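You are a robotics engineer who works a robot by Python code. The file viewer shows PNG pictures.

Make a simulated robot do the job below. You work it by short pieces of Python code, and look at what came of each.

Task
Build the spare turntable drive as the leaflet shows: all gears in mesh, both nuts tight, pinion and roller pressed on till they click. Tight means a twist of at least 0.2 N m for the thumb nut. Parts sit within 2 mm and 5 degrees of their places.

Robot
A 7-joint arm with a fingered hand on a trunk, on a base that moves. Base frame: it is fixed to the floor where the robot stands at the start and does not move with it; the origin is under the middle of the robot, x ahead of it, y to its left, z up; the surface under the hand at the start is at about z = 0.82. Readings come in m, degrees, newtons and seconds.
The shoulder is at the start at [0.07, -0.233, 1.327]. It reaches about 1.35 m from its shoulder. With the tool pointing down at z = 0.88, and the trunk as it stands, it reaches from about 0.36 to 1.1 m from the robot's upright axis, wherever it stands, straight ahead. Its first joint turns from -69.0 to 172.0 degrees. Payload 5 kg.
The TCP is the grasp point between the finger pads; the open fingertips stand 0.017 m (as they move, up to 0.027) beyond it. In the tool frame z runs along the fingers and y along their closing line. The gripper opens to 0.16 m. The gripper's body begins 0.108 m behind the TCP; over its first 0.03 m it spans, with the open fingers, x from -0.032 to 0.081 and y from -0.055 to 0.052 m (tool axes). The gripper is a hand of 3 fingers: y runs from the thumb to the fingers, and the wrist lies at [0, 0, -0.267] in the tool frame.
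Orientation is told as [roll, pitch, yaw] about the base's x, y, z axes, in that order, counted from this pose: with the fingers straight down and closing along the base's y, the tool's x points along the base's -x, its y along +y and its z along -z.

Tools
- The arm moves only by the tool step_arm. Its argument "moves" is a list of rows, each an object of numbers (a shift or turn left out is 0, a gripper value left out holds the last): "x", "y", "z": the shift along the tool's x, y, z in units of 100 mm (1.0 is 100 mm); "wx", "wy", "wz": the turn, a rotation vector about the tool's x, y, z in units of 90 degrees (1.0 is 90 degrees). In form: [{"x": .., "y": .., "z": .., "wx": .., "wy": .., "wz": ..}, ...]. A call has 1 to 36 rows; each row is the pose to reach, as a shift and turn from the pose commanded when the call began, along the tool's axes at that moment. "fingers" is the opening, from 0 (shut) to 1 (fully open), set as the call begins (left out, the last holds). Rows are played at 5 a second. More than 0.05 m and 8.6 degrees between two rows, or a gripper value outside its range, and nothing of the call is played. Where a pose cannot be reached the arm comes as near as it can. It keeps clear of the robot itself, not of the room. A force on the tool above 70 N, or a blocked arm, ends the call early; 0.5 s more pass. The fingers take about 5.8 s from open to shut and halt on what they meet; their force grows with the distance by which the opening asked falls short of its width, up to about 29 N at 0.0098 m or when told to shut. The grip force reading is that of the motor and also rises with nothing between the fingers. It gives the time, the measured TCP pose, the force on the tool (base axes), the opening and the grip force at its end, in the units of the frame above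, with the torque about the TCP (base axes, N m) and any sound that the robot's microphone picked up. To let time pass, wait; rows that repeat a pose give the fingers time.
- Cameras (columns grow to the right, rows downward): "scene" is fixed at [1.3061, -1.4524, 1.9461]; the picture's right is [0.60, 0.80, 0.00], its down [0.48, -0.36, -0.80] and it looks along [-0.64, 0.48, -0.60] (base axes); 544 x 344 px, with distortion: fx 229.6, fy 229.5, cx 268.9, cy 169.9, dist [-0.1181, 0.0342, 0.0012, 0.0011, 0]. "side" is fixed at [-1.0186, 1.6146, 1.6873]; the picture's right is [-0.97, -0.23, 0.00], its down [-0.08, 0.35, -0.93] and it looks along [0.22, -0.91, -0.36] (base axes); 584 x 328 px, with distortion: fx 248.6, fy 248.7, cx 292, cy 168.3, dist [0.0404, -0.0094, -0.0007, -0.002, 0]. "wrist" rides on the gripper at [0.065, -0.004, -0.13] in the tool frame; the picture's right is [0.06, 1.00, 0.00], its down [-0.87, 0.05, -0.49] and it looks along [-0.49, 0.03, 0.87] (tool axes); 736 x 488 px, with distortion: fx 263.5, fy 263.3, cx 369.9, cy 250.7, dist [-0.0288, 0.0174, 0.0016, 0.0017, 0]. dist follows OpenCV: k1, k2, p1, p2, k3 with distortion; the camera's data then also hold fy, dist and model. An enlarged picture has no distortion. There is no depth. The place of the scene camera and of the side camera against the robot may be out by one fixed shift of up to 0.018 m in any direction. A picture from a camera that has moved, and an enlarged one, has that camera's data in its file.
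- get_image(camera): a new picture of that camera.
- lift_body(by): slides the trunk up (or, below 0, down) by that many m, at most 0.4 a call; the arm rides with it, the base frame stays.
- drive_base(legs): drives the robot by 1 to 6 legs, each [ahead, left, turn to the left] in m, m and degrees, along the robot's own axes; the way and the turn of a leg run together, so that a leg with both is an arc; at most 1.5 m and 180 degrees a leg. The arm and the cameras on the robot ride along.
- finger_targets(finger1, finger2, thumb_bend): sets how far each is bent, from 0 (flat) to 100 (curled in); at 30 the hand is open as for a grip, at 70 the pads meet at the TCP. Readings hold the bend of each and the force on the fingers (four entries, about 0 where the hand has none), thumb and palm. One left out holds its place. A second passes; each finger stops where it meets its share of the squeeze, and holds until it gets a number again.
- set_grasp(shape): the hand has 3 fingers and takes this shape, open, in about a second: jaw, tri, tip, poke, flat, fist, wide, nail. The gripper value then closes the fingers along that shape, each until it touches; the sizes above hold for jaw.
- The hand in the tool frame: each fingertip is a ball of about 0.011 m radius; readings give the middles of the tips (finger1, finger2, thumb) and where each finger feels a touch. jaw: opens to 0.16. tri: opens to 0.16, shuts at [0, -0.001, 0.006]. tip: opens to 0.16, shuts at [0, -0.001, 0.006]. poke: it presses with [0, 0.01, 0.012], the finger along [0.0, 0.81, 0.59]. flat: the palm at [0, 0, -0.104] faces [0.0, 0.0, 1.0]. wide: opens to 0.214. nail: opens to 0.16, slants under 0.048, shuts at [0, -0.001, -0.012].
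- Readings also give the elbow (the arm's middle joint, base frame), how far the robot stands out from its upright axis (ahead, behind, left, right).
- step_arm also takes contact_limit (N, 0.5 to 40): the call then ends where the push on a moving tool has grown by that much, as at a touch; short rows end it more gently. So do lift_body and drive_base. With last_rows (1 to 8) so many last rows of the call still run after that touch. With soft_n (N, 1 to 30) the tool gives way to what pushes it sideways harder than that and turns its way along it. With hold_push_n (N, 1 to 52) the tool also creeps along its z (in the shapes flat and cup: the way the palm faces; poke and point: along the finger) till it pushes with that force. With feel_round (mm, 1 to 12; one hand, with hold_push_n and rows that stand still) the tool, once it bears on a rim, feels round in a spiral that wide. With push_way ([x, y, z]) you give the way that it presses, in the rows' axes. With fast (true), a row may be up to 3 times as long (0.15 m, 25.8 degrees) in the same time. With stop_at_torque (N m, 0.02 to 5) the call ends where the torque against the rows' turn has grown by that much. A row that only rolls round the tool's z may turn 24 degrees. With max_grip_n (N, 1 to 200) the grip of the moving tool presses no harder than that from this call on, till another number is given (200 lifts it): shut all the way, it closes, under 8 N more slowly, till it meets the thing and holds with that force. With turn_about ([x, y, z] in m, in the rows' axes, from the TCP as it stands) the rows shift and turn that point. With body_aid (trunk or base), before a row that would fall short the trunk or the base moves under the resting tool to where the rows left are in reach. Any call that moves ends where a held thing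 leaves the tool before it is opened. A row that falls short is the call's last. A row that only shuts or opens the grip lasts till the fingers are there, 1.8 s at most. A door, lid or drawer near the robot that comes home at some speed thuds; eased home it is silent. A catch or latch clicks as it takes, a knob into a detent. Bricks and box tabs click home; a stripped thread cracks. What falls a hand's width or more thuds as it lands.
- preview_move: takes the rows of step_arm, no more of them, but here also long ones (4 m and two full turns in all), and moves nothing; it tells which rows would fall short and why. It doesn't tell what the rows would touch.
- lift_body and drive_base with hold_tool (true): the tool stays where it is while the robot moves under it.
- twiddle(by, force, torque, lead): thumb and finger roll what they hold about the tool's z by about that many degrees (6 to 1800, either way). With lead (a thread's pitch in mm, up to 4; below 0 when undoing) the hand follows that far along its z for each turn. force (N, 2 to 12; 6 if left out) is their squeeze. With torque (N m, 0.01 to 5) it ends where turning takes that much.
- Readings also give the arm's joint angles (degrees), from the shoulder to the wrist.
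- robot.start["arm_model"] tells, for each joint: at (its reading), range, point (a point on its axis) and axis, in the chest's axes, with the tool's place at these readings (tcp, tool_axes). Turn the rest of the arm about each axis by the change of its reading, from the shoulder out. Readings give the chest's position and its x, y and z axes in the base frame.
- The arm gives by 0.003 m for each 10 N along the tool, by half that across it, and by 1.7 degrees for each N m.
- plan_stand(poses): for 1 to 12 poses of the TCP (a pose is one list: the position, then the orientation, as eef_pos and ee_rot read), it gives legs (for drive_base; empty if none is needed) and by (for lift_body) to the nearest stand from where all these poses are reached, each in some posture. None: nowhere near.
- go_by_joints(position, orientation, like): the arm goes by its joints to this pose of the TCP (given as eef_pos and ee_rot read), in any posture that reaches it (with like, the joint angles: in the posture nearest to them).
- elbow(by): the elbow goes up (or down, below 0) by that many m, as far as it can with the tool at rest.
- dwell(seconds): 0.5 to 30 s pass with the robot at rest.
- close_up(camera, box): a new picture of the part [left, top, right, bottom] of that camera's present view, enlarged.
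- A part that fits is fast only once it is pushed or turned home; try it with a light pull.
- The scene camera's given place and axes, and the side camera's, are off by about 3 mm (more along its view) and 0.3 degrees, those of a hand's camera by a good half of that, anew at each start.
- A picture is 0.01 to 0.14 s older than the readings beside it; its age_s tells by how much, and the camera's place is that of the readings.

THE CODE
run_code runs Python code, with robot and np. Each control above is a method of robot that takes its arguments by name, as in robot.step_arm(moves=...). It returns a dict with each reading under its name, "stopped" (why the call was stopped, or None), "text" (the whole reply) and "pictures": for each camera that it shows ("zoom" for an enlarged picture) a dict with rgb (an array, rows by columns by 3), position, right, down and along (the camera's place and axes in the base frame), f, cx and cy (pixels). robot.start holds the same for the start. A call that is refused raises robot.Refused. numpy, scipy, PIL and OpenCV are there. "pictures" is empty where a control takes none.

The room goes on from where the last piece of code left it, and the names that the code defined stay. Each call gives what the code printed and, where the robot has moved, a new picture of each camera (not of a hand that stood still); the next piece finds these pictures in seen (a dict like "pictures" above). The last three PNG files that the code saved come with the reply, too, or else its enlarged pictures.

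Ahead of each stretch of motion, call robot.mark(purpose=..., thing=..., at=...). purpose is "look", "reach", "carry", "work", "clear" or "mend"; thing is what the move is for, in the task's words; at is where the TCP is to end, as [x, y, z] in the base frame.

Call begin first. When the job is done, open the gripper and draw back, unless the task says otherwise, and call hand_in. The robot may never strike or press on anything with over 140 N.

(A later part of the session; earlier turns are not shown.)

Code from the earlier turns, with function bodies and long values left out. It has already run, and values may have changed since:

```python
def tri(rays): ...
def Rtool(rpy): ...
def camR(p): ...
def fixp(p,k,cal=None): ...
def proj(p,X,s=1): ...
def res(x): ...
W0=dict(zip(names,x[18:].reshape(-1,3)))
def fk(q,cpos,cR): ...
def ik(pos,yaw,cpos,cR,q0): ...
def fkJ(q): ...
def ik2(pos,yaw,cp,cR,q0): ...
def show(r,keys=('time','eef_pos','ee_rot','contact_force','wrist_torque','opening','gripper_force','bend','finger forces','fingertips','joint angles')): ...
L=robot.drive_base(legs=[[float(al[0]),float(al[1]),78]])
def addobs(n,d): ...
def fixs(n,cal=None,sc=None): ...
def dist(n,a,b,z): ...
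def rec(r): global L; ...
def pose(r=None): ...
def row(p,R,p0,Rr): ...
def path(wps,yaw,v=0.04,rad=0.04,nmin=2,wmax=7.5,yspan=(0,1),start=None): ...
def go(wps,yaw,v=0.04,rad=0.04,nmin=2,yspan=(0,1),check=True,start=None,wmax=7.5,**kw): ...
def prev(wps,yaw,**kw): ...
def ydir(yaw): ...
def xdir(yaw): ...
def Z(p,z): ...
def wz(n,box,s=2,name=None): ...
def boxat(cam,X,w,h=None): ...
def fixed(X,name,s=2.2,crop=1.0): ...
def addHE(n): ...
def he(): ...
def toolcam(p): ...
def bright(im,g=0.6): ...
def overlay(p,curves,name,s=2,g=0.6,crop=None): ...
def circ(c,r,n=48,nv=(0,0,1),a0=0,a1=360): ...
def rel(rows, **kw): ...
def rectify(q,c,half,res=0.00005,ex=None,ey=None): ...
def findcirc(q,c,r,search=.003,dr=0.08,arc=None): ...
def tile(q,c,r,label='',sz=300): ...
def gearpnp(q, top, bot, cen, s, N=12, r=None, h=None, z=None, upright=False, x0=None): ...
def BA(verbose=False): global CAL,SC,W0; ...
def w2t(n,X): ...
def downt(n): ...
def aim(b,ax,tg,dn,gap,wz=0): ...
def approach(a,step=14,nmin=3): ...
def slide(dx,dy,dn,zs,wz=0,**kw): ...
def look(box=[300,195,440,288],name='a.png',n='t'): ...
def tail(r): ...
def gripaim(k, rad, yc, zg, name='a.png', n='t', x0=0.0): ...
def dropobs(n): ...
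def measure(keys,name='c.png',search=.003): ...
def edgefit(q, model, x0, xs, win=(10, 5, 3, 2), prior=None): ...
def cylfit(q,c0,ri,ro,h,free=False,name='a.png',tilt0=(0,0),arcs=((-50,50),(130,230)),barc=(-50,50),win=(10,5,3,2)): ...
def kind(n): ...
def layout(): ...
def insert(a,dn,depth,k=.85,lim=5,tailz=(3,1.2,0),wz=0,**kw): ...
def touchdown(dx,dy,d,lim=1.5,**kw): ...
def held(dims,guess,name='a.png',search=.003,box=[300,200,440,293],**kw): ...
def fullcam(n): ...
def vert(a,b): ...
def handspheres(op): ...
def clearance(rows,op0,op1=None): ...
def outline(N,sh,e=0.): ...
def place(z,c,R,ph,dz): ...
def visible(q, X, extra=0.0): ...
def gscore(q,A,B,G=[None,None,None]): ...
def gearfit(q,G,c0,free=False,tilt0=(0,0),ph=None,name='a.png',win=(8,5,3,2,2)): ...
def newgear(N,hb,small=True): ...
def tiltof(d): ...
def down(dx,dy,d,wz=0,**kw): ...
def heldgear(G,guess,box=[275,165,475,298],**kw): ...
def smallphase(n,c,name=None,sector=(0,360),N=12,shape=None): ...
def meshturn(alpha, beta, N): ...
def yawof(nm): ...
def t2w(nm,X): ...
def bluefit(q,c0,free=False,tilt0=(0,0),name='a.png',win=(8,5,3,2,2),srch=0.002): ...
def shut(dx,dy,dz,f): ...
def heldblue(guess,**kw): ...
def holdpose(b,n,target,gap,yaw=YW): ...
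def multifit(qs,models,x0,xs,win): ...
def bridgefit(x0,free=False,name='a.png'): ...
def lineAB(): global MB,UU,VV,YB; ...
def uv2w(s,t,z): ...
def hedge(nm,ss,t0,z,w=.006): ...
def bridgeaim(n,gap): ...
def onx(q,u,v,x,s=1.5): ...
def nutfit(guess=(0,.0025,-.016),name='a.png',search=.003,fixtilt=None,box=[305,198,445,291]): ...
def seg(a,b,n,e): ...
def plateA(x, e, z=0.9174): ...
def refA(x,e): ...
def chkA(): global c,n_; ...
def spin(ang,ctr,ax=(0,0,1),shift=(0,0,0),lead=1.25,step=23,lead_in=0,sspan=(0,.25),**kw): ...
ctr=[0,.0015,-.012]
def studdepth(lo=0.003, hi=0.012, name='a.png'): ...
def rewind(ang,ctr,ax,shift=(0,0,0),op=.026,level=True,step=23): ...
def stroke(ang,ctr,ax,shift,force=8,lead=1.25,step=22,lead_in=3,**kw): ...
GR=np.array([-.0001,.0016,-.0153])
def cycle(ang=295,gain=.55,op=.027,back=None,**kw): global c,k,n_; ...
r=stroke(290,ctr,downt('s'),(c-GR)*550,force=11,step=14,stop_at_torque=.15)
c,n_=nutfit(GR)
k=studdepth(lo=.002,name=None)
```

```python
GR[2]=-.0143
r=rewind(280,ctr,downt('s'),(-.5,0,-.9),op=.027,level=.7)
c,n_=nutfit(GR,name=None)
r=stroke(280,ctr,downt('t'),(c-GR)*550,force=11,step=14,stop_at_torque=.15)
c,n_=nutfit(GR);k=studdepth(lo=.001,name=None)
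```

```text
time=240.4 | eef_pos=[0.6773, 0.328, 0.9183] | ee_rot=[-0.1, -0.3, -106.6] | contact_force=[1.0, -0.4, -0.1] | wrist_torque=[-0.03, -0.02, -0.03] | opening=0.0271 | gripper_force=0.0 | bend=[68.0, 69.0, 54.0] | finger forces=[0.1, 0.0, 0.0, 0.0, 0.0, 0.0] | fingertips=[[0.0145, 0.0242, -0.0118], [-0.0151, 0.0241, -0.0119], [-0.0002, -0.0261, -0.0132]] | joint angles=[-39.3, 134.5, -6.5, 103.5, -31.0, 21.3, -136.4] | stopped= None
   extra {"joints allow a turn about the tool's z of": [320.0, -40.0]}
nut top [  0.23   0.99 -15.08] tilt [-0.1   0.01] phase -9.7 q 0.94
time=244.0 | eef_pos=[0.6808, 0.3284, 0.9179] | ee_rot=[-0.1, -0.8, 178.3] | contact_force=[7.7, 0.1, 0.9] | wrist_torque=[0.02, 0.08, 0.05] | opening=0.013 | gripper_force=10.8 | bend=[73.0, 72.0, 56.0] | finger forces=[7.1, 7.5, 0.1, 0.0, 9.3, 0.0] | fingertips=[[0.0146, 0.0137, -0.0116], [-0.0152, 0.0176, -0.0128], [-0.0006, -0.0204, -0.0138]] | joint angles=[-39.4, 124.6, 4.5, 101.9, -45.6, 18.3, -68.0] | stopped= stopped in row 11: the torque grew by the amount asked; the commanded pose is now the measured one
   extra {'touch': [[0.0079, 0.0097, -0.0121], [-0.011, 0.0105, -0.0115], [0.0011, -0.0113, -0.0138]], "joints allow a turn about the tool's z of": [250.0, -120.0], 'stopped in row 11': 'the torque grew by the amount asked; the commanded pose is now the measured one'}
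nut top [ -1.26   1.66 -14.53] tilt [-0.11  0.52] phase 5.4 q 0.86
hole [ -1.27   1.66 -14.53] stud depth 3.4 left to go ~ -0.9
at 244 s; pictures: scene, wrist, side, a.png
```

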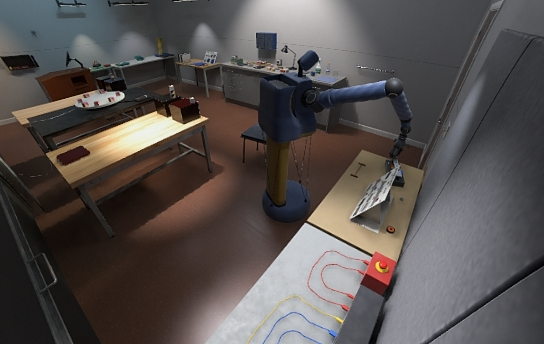

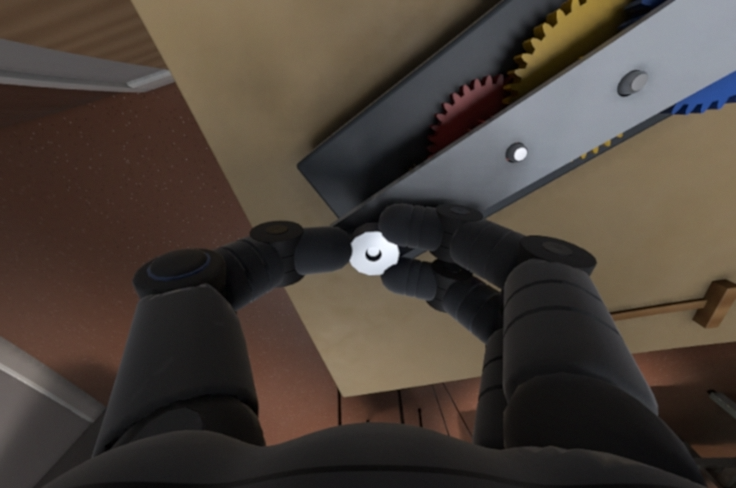

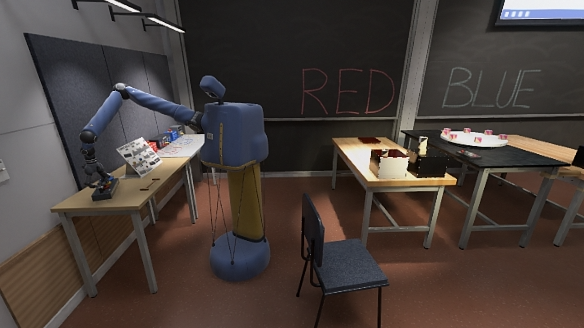

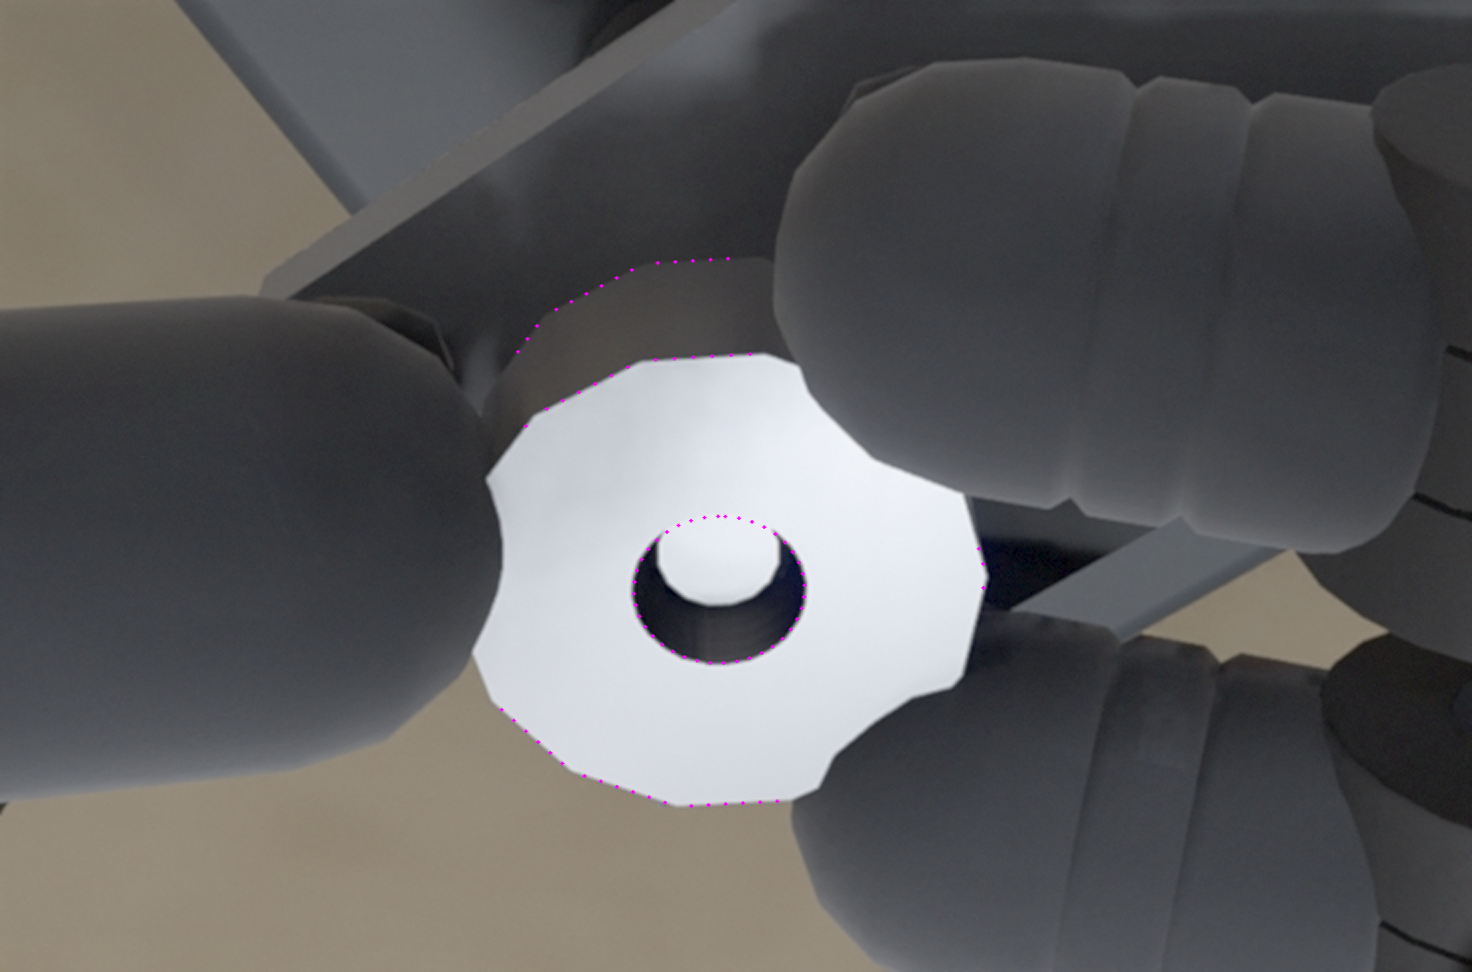

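```python
r=stroke(75,ctr,downt('s'),(.3,0,.2),force=21,step=3,lead=0,lead_in=2,stop_at_torque=.28)
c,n_=nutfit(c);k=studdepth(lo=.001,name=None);print(r['text'])
```

```text
time=248.7 | eef_pos=[0.6835, 0.3262, 0.9195] | ee_rot=[0.0, -0.8, 147.3] | contact_force=[4.2, -2.3, 0.4] | wrist_torque=[0.01, 0.05, 0.23] | opening=0.0095 | gripper_force=21.0 | bend=[75.0, 72.0, 57.0] | finger forces=[19.5, 20.5, 0.1, 0.0, 17.8, 0.0] | fingertips=[[0.0149, 0.0103, -0.0131], [-0.0152, 0.0176, -0.0128], [-0.0002, -0.0195, -0.0139]] | joint angles=[-39.9, 121.1, 8.5, 101.5, -50.2, 16.5, -39.3] | stopped= stopped in row 15: the torque grew by the amount asked; the commanded pose is now the measured one
   extra {'touch': [[0.0093, 0.0055, -0.0131], [-0.01, 0.0118, -0.0121], [-0.0002, -0.0106, -0.0141]], "joints allow a turn about the tool's z of": [220.0, -150.0], 'stopped in row 15': 'the torque grew by the amount asked; the commanded pose is now the measured one'}
nut top [ -3.45   1.73 -15.19] tilt [-0.17  1.07] phase 2.2 q 0.89
hole [ -3.44   1.72 -15.19] stud depth 3.5 left to go ~ -0.8
time: 248.7
eef_pos: [0.6835, 0.3262, 0.9195]
ee_rot: [0.0, -0.8, 147.3]
contact_force: [4.2, -2.3, 0.4]
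wrist_torque: [0.01, 0.05, 0.23]
opening: 0.0095
gripper_force: 21.0
shape: nail
bend: [75.0, 72.0, 57.0]
finger forces: [19.5, 20.5, 0.1, 0.0, 17.8, 0.0]
fingertips: [[0.0149, 0.0103, -0.0131], [-0.0152, 0.0176, -0.0128], [-0.0002, -0.0195, -0.0139]]
touch: [[0.0093, 0.0055, -0.0131], [-0.01, 0.0118, -0.0121], [-0.0002, -0.0106, -0.0141]]
joint angles: [-39.9, 121.1, 8.5, 101.5, -50.2, 16.5, -39.3]
elbow: [0.6499, -0.0342, 1.5307]
joints allow a turn about the tool's z of: [220.0, -150.0]
trunk travel left (down, up): [-0.716, 0.224]
robot x, y, heading: [-0.1053, -0.1556, 77.1]
stands out: [0.733, 0.28, 0.28, 0.814]
chest position: [-0.1001, -0.1516, 1.3259]
chest axes: [[0.2248, 0.9744, -0.0033], [-0.9744, 0.2248, 0.0062], [0.0068, 0.0018, 1.0]]
stopped in row 15: the torque grew by the amount asked; the commanded pose is now the measured one
at 249 s; pictures: scene, wrist, side, a.png
```

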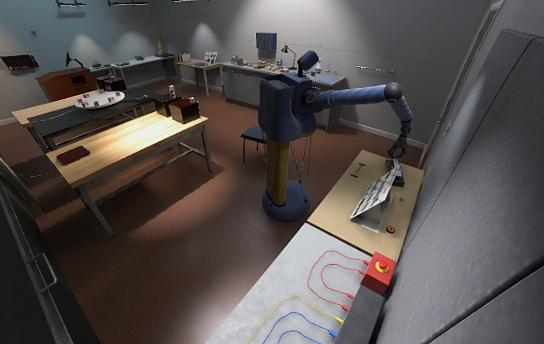

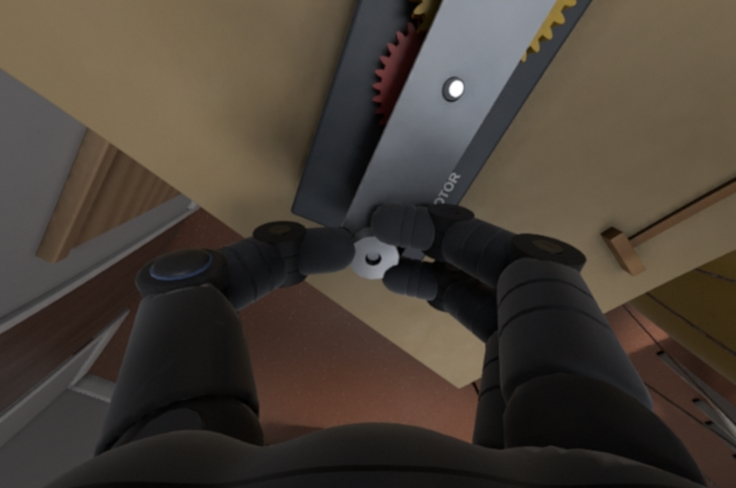

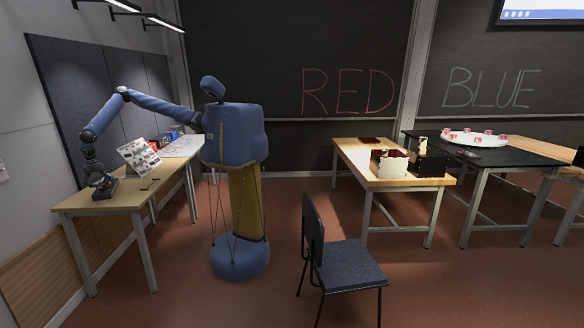

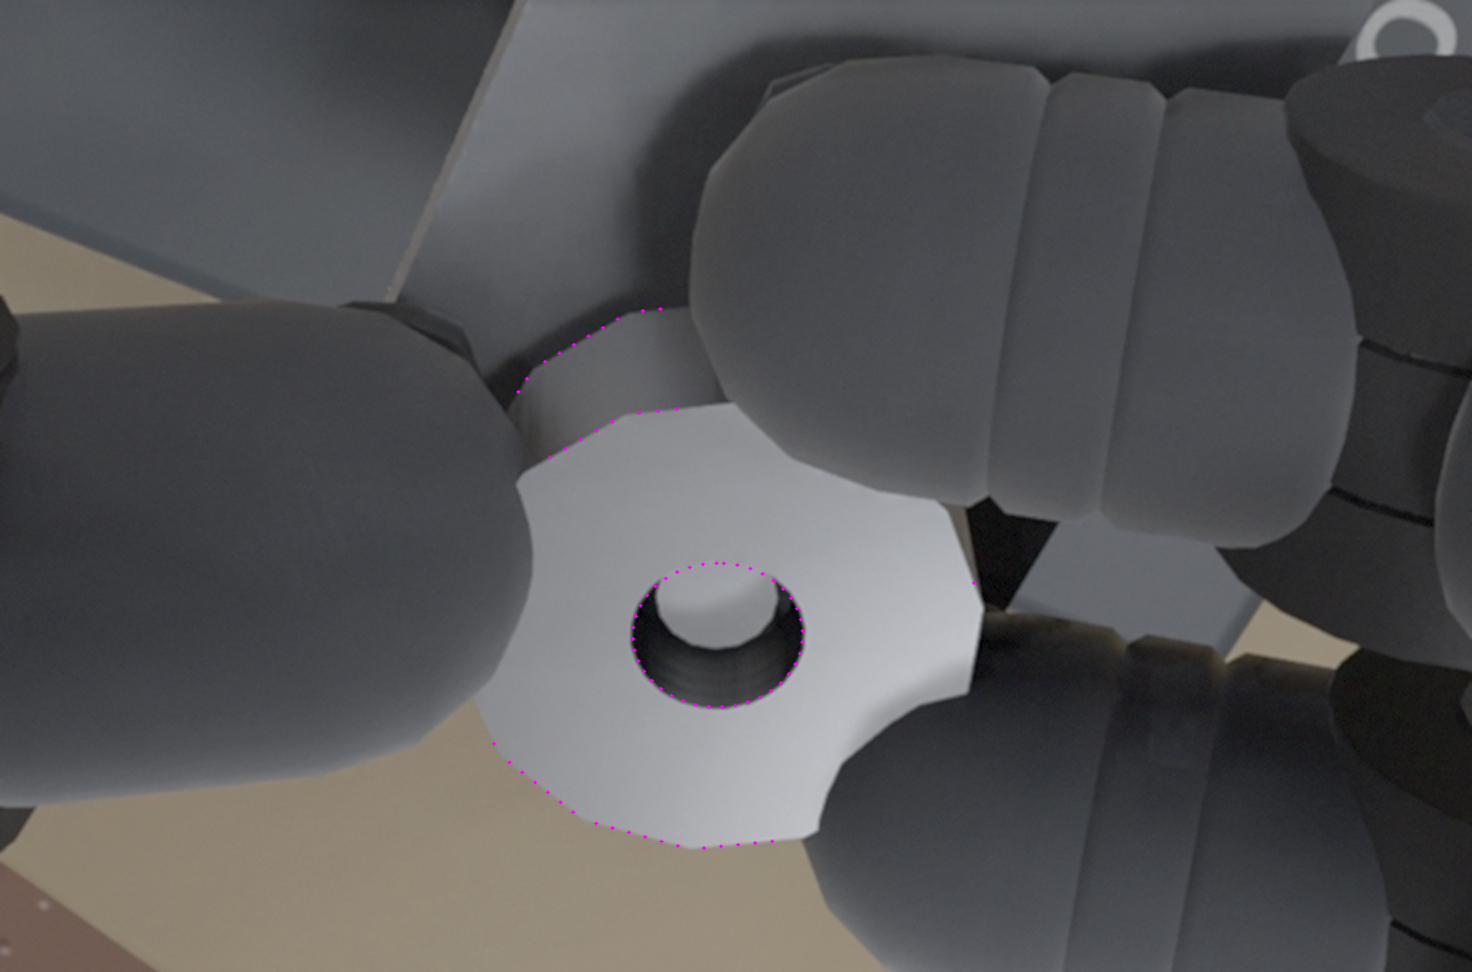

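```python
r=rel([[0,0,0,a_] for a_ in (1.5,3.5,5.5,7.5,9)],turn_about=[float(c[0]),float(c[1]),-.012],fingers=0,max_grip_n=25,stop_at_torque=.17)
c,n_=nutfit(c)
```

```text
time=250.8 | eef_pos=[0.6825, 0.3254, 0.9179] | ee_rot=[-0.2, -0.8, 138.7] | contact_force=[4.3, -1.3, -0.3] | wrist_torque=[-0.05, 0.08, 0.34] | opening=0.0092 | gripper_force=25.1 | bend=[75.0, 72.0, 57.0] | finger forces=[19.5, 20.6, 0.1, 0.0, 23.4, 0.0] | fingertips=[[0.0149, 0.0087, -0.0114], [-0.0152, 0.0176, -0.0128], [-0.0002, -0.0195, -0.0139]] | joint angles=[-39.8, 120.1, 9.5, 101.8, -51.3, 15.5, -31.1] | stopped= None
   extra {'touch': [[0.0089, 0.004, -0.0119], [-0.011, 0.0118, -0.012], [0.0001, -0.0113, -0.0135]], "joints allow a turn about the tool's z of": [210.0, -160.0]}
nut top [ -3.76   1.83 -15.2 ] tilt [-0.77  1.44] phase -3.0 q 0.85
at 251 s; pictures: scene, wrist, side, a.png
```

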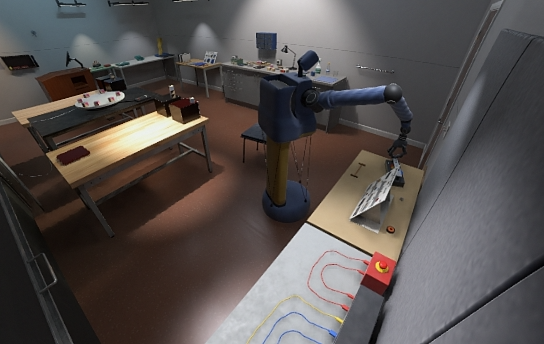

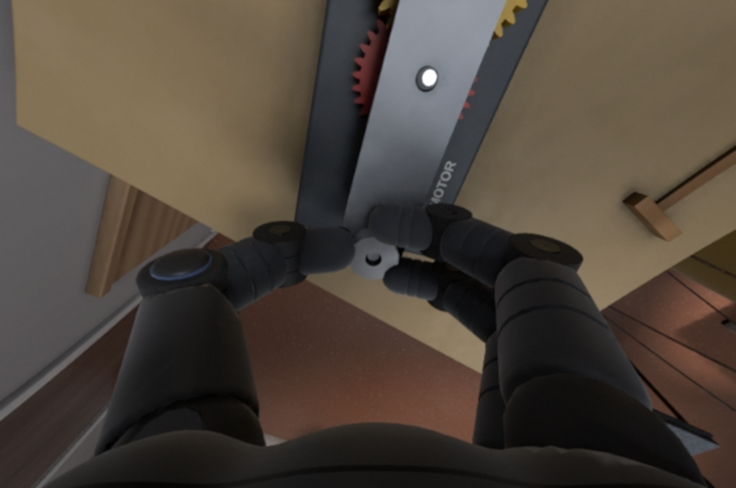

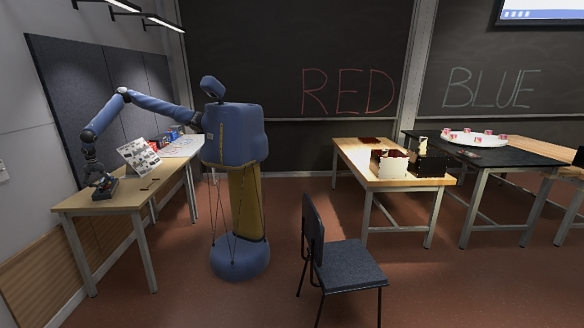

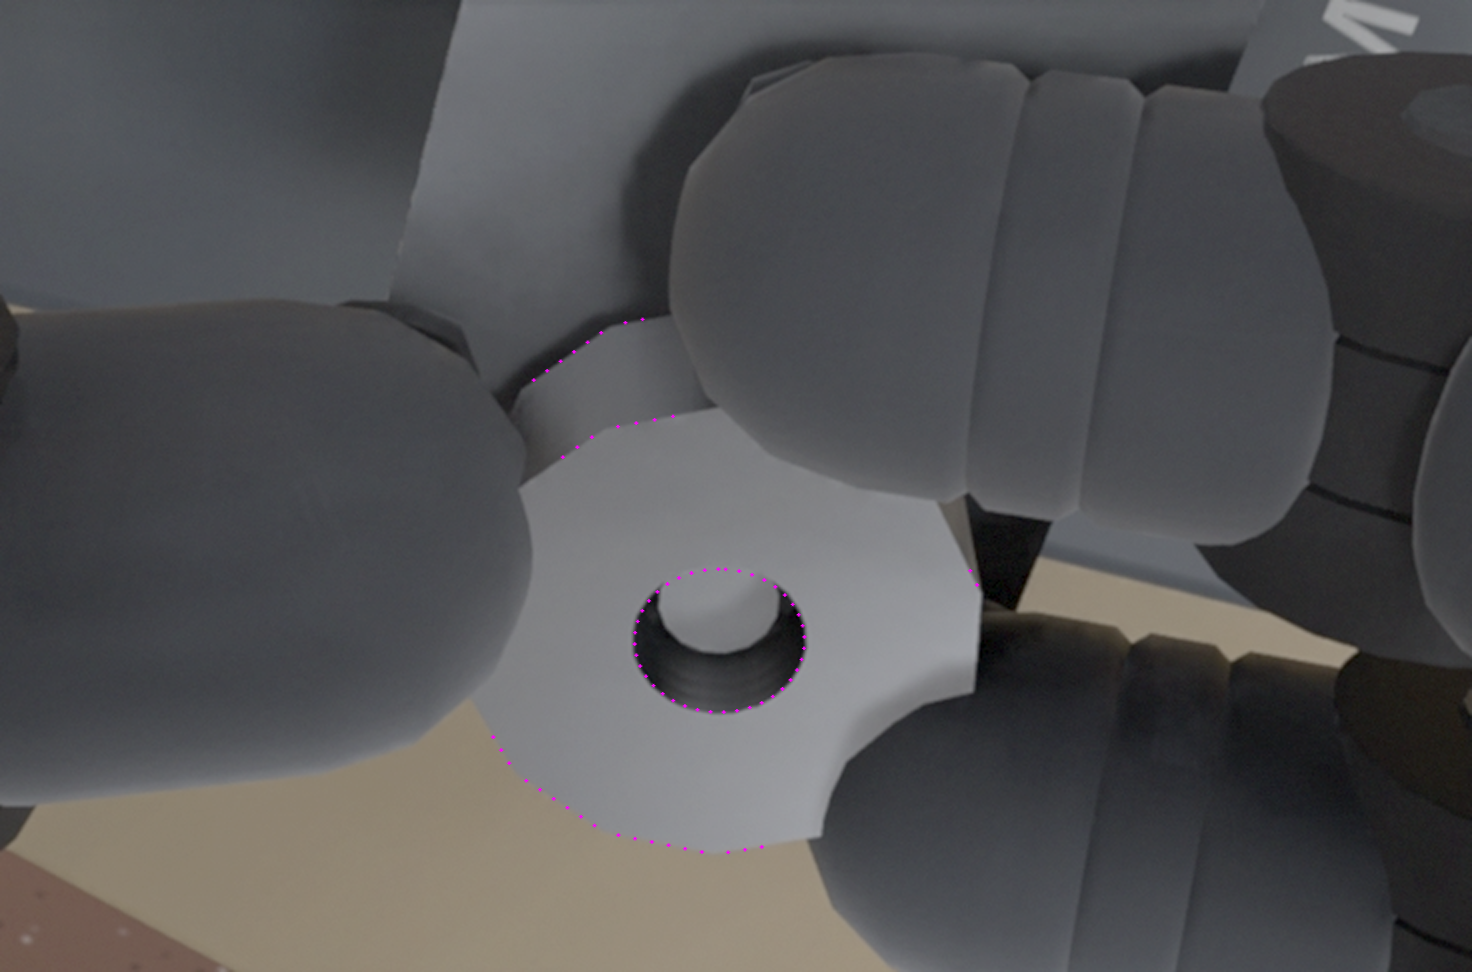

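```python
p0,Rr=pose()
robot.mark(purpose='clear',thing='thumb nut',at=[float(p0[0]),float(p0[1]),.945])
r=rel([[0,0,0],[-.7,0,0],[-1.5,0,0],[-2,0,-3],[-2,0,-13],[-2,0,-27]],fingers=.031/.16)
YN=243;Rn=Rtool([0,0,YN]);tg=Z(W0['nutR']-Rn@[0,.0018,0],.8205);p0,Rr=pose()
wps=[Z(p0+.1*(tg-p0),.975),[.899,.135,.965],Z(tg,.91),Z(tg,.847)]
rows=path(wps,YN,v=.042,rad=.06,wmax=14,yspan=(.0,.7));print(len(rows));clearance(rows,.031)
print(robot.preview_move(moves=rows)['text'])
```

```text
time=253.5 | eef_pos=[0.6828, 0.3269, 0.9448] | ee_rot=[-0.5, -0.9, 138.3] | contact_force=[-0.6, 0.8, -0.6] | wrist_torque=[0.02, -0.02, -0.06] | opening=0.0318 | gripper_force=0.0 | bend=[67.0, 67.0, 53.0] | finger forces=[0.0, 0.0, 0.0, 0.1, 0.1, 0.1] | fingertips=[[0.0148, 0.0257, -0.0118], [-0.0152, 0.0262, -0.0113], [-0.0006, -0.028, -0.0134]] | joint angles=[-36.8, 120.4, 8.9, 102.4, -53.2, 16.7, -30.6] | stopped= None
   extra {"joints allow a turn about the tool's z of": [210.0, -160.0]}
15
leaf [292, 280, 243, 202, 170, 141, 122, 116, 102, 72, 57, 59, 61, 60, 60] 
wall [181, 178, 157, 129, 103, 80, 60, 45, 39, 31, 29, 27, 26, 26, 26] 
pins [27, 40, 48, 49, 52, 51, 43, 54, 44, 40, 59, 80, 89, 92, 94] 
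arm 51 q end [ -20.  114.  -42.   83.  -27.   28. -160.]
every row is in reach
fingertips at the last pose, as now bent (base frame): [[0.974, -0.001, 0.861], [0.96, -0.027, 0.861], [0.919, 0.011, 0.863]]
at 254 s; pictures: scene, wrist, side
```

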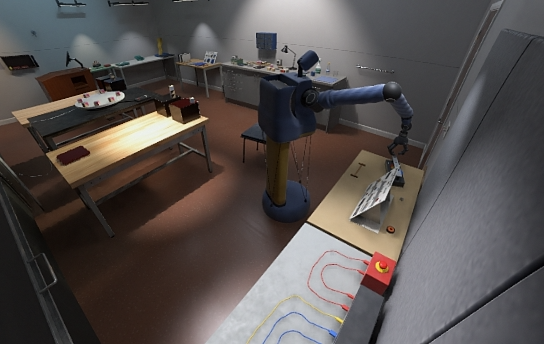

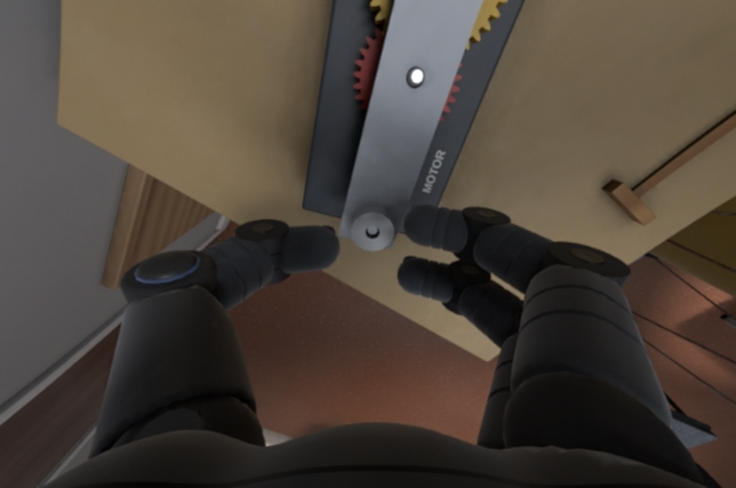

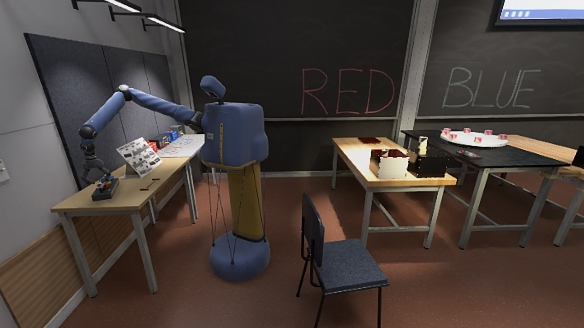

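```python
robot.mark(purpose='reach',thing='thumb nut',at=[float(v) for v in tg])
YN=241
try: r=go(wps,YN,v=.04,rad=.06,wmax=14,yspan=(.0,.7))
except robot.Refused as e:
    print(e);r=go(wps,YN,v=.04,rad=.06,wmax=8.3,yspan=(.0,.75))
sh=gripaim('nutR',.00416,.0018,-.0158)
```

```text
row 3 steps farther than a row can; nothing moved
time=258.5 | eef_pos=[0.9434, -0.0001, 0.8498] | ee_rot=[0.2, -0.5, -119.3] | contact_force=[0.1, 0.5, -0.6] | wrist_torque=[-0.03, 0.01, -0.02] | opening=0.0318 | gripper_force=0.1 | bend=[67.0, 67.0, 53.0] | finger forces=[0.1, 0.1, 0.0, 0.0, 0.0, 0.0] | fingertips=[[0.0148, 0.0257, -0.0118], [-0.0152, 0.0262, -0.0113], [-0.0006, -0.028, -0.0134]] | joint angles=[-19.8, 115.9, -43.4, 85.7, -26.0, 27.9, -156.5] | stopped= None
   extra {"joints allow a turn about the tool's z of": [350.0, -60.0]}
nutR in tool [ 2.8737  5.5411 15.3054] r 4.245876041283488 down [ 0.0064 -0.0017  1.    ] shift [ 2.8737  3.7411 31.1054]
at 259 s; pictures: scene, wrist, side, a.png
```

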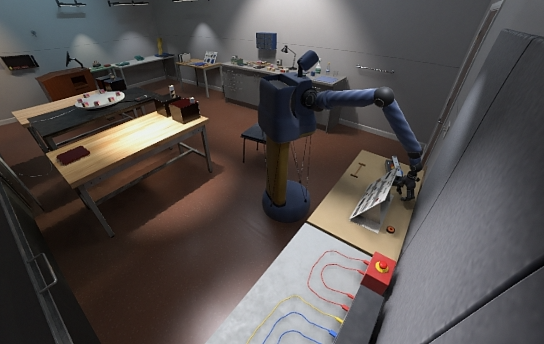

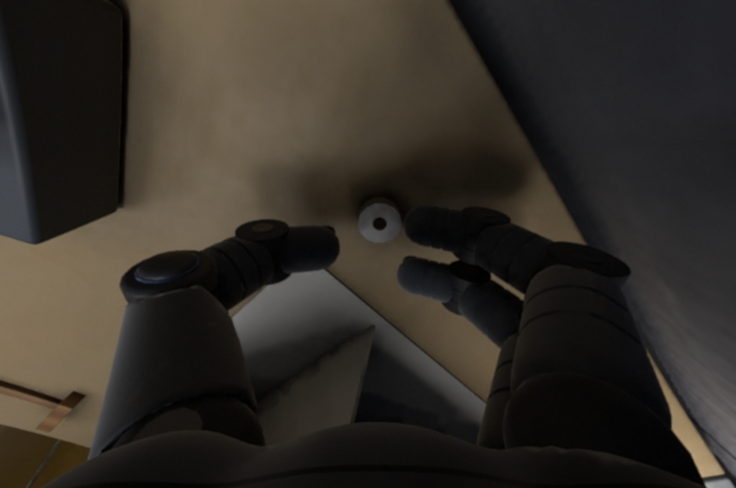

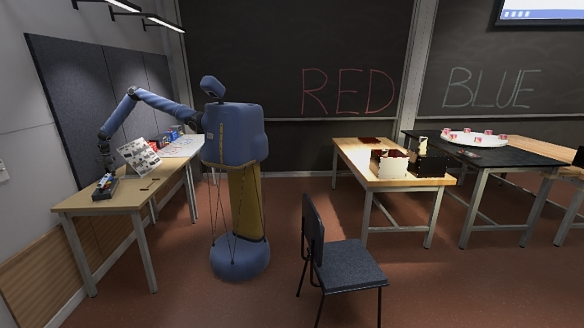

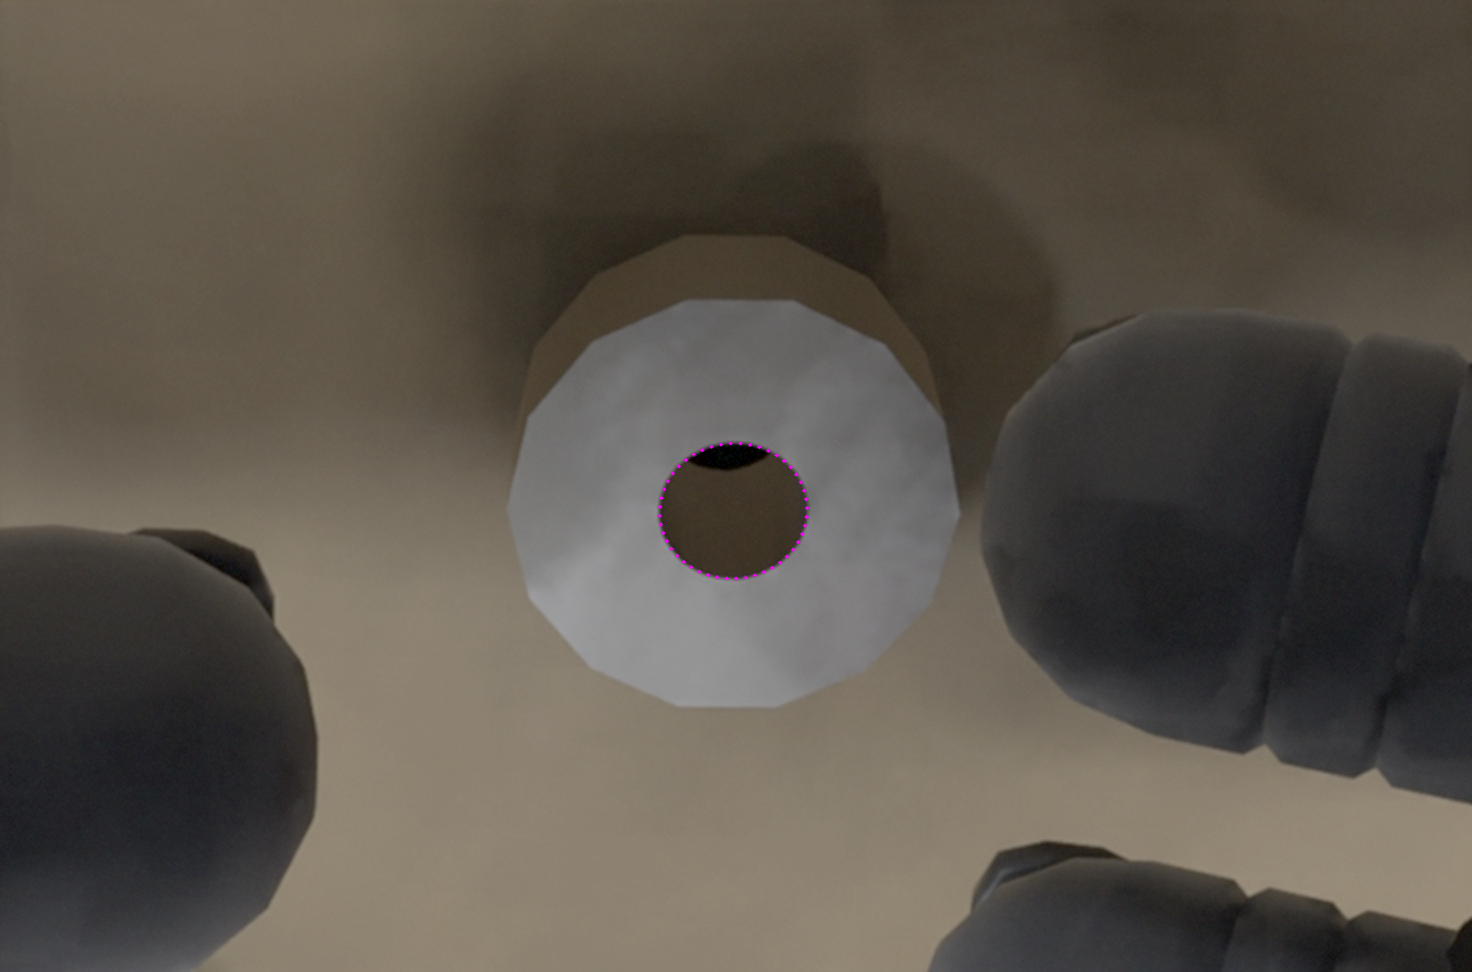

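```python
c,n_=nutfit((.0029,.0055,.015),box=[310,175,450,268]);dn=downt('t')
a=aim(np.array([0,.0018,-.0148]),[0,0,1],c,dn,0);print(a);assert 26<a[2]<34
r=rel(approach(a,step=9,nmin=5))
c,n_=nutfit((0,.0018,-.015))
```

```text
nut top [ 3.3   5.47 14.35] tilt [0.04 0.28] phase 10.0 q 0.99
[ 3.3985  3.6502 29.1459  0.      0.0959  0.3673]
time=260.0 | eef_pos=[0.9476, -0.0017, 0.8217] | ee_rot=[0.1, -0.1, -119.3] | contact_force=[0.2, 0.1, -0.3] | wrist_torque=[0.02, 0.02, 0.0] | opening=0.0318 | gripper_force=0.0 | bend=[67.0, 67.0, 53.0] | finger forces=[0.1, 0.0, 0.0, 0.0, 0.0, 0.0] | fingertips=[[0.0148, 0.0257, -0.0118], [-0.0152, 0.0262, -0.0113], [-0.0006, -0.028, -0.0134]] | joint angles=[-22.5, 113.5, -41.1, 83.7, -25.8, 26.7, -157.2] | stopped= None
   extra {"joints allow a turn about the tool's z of": [350.0, -50.0]}
nut top [  1.62   0.64 -14.92] tilt [ 0.03 -0.  ] phase 9.9 q 0.92
at 260 s; pictures: scene, wrist, side, a.png
```

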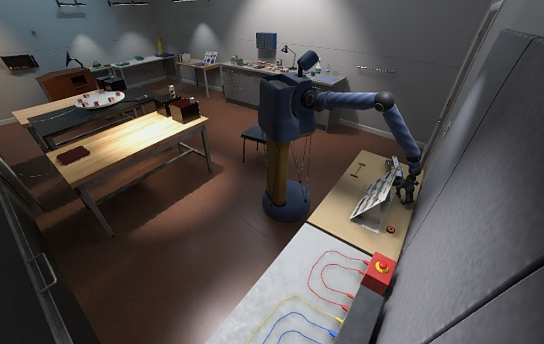

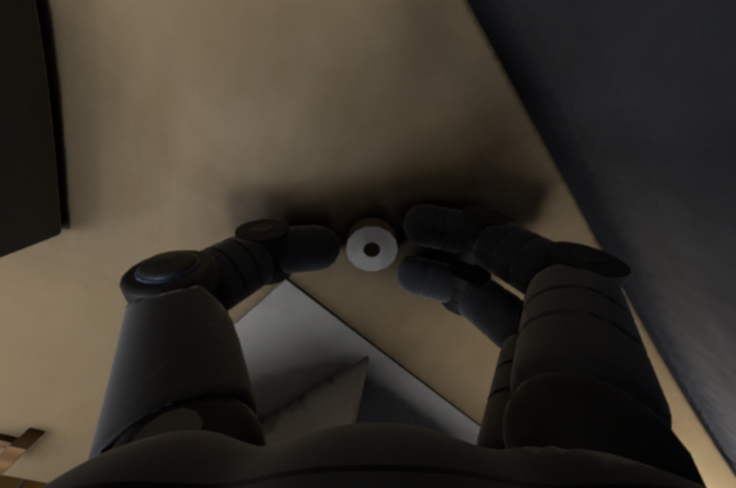

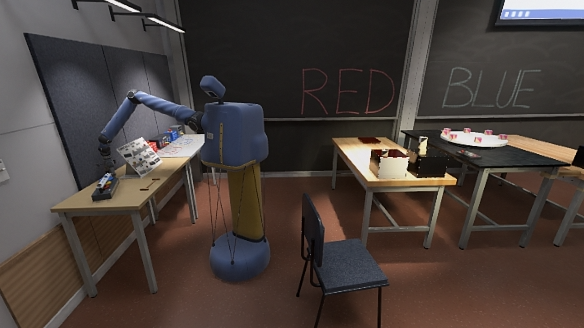

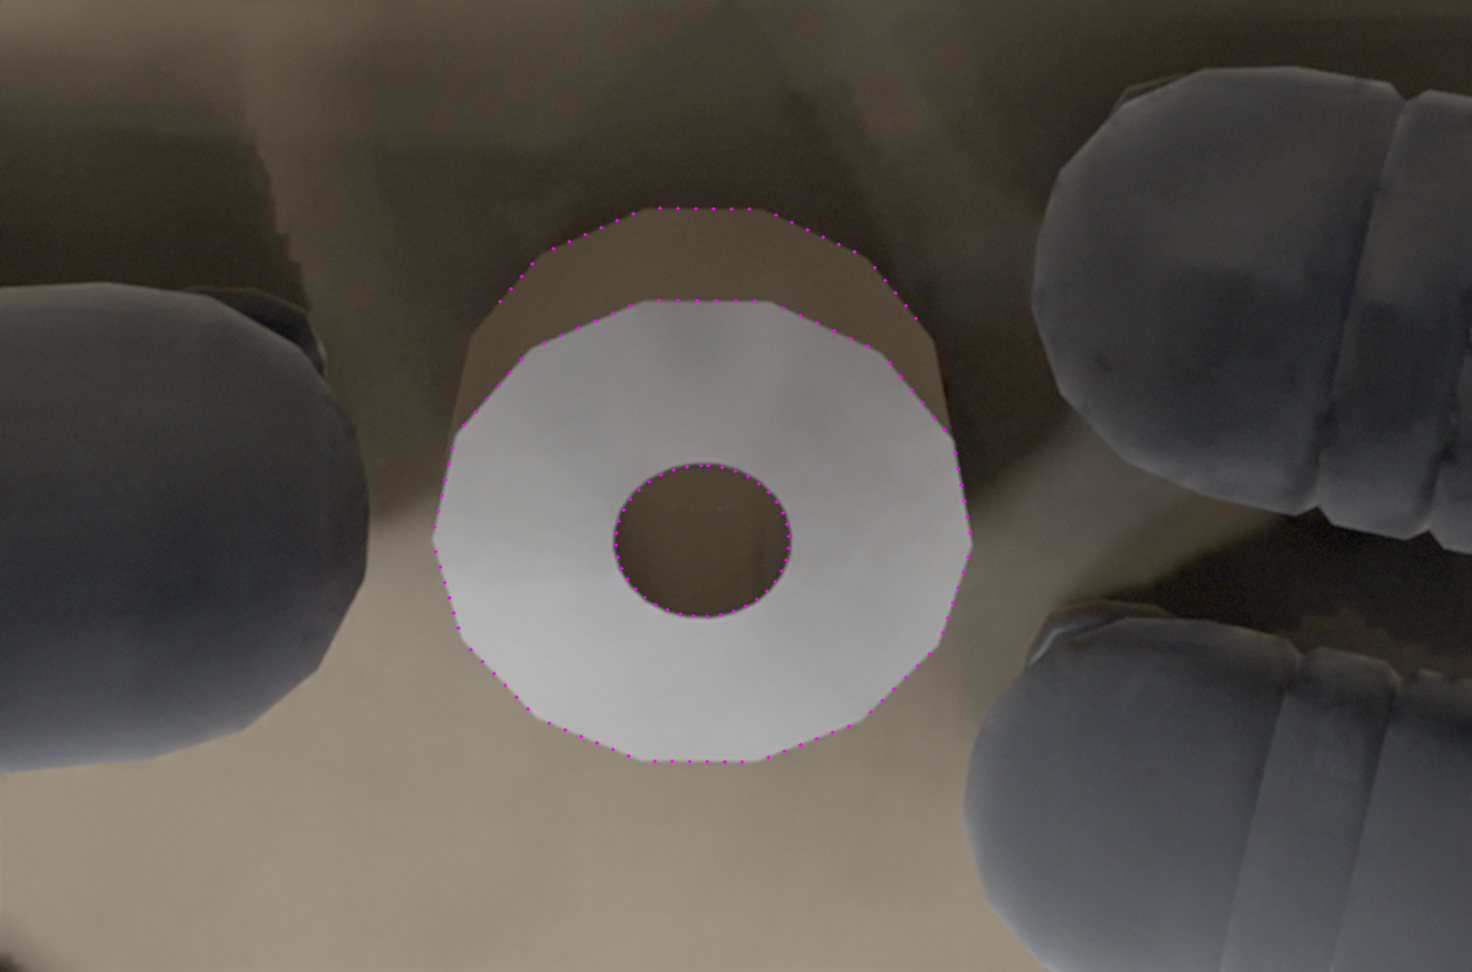

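```python
r=shut(1.2,-.7,.5,7)
print(L['touch'],L['finger forces'])
YN=256;Rn=Rtool([0,0,YN]);b=np.array([0,.0014,-.0005])
tg=W0['studB']-Rn@(b+[.0095,0,.015]);p0,Rr=pose()
wps=[Z(p0+.02*(tg-p0),.895),[.905,.075,.972],Z(tg+[.012,-.008,0],.975),tg]
rows=path(wps,YN,v=.036,rad=.05,wmax=8.2,yspan=(.4,.93));print(len(rows));clearance(rows,.015)
```

```text
time=261.4 | eef_pos=[0.9481, -0.0003, 0.8202] | ee_rot=[0.1, -0.1, -119.3] | contact_force=[-0.3, 1.0, -0.3] | wrist_torque=[0.0, -0.03, -0.02] | opening=0.014 | gripper_force=5.2 | bend=[72.0, 72.0, 56.0] | finger forces=[2.6, 1.0, 0.0, 0.0, 3.2, 0.0] | fingertips=[[0.0147, 0.0165, -0.0122], [-0.0151, 0.0158, -0.0117], [0.0002, -0.0204, -0.0139]] | joint angles=[-22.6, 113.4, -40.8, 83.7, -25.9, 26.7, -157.1] | stopped= None
   extra {'mean force': [-0.02, 0.01, 0.13], 'touch': [[0.0107, 0.0092, -0.0113], [-0.008, 0.01, -0.0122], [-0.0011, -0.0111, -0.0123]], "joints allow a turn about the tool's z of": [350.0, -50.0]}
[[0.0107, 0.0092, -0.0113], [-0.008, 0.01, -0.0122], [-0.0011, -0.0111, -0.0123]] [2.6, 1.0, 0.0, 0.0, 3.2, 0.0]
11
leaf [57, 60, 59, 57, 47, 44, 53, 68, 83, 88, 91] 
wall [30, 30, 32, 35, 39, 44, 56, 76, 94, 103, 105] 
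pins [101, 95, 88, 80, 72, 62, 54, 45, 33, 22, 16] 
arm 43 q end [ -20.  127.  -35.  100.  -28.   25. -159.]
at 261 s; pictures: scene, wrist, side
```

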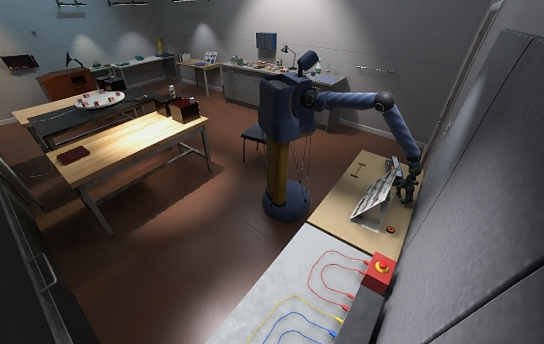

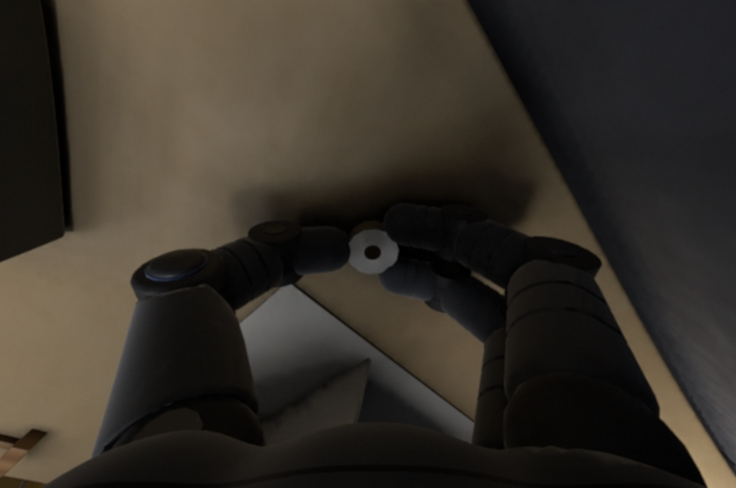

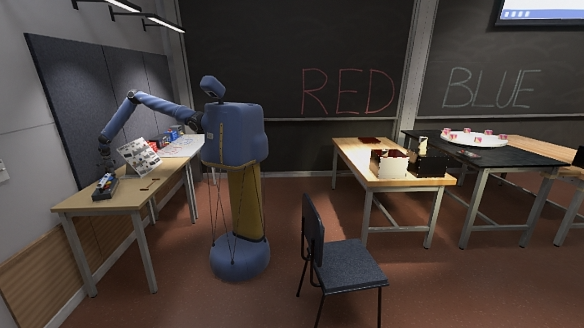

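```python
robot.mark(purpose='carry',thing='thumb nut',at=[float(v) for v in W0['studB']-Rn@b-[0,0,.006]])
r=go(wps,YN,v=.032,rad=.05,wmax=8.2,yspan=(.4,.93))
c,n_=nutfit((0,.0015,-.016));o=measure(['studB','shaft','pin2'])
```

```text
time=264.3 | eef_pos=[0.8276, 0.1181, 0.9442] | ee_rot=[0.0, 0.0, -104.1] | contact_force=[0.7, -0.5, -0.8] | wrist_torque=[0.01, 0.03, -0.02] | opening=0.0127 | gripper_force=7.4 | bend=[72.0, 72.0, 56.0] | finger forces=[4.2, 2.2, 0.1, 0.1, 5.6, 0.0] | fingertips=[[0.0146, 0.0155, -0.0117], [-0.0147, 0.0153, -0.0115], [-0.0001, -0.021, -0.0132]] | joint angles=[-18.8, 127.4, -35.1, 101.2, -28.5, 25.1, -158.6] | stopped= None
   extra {'touch': [[0.0101, 0.0088, -0.0124], [-0.0089, 0.0102, -0.0119], [-0.0007, -0.0115, -0.0122]], "joints allow a turn about the tool's z of": [350.0, -30.0]}
nut top [  0.56   1.44 -15.6 ] tilt [ 0.81 -0.39] phase 2.2 q 0.66
w230 studB off [ 0.19 -0.85  0.  ] r 2.96
w231 shaft off [ 0.26 -0.72  0.  ] r 6.72
w232 pin2 off [ 0.23 -0.82  0.  ] r 2.79
at 264 s; pictures: scene, wrist, side, a.png, c.png
```

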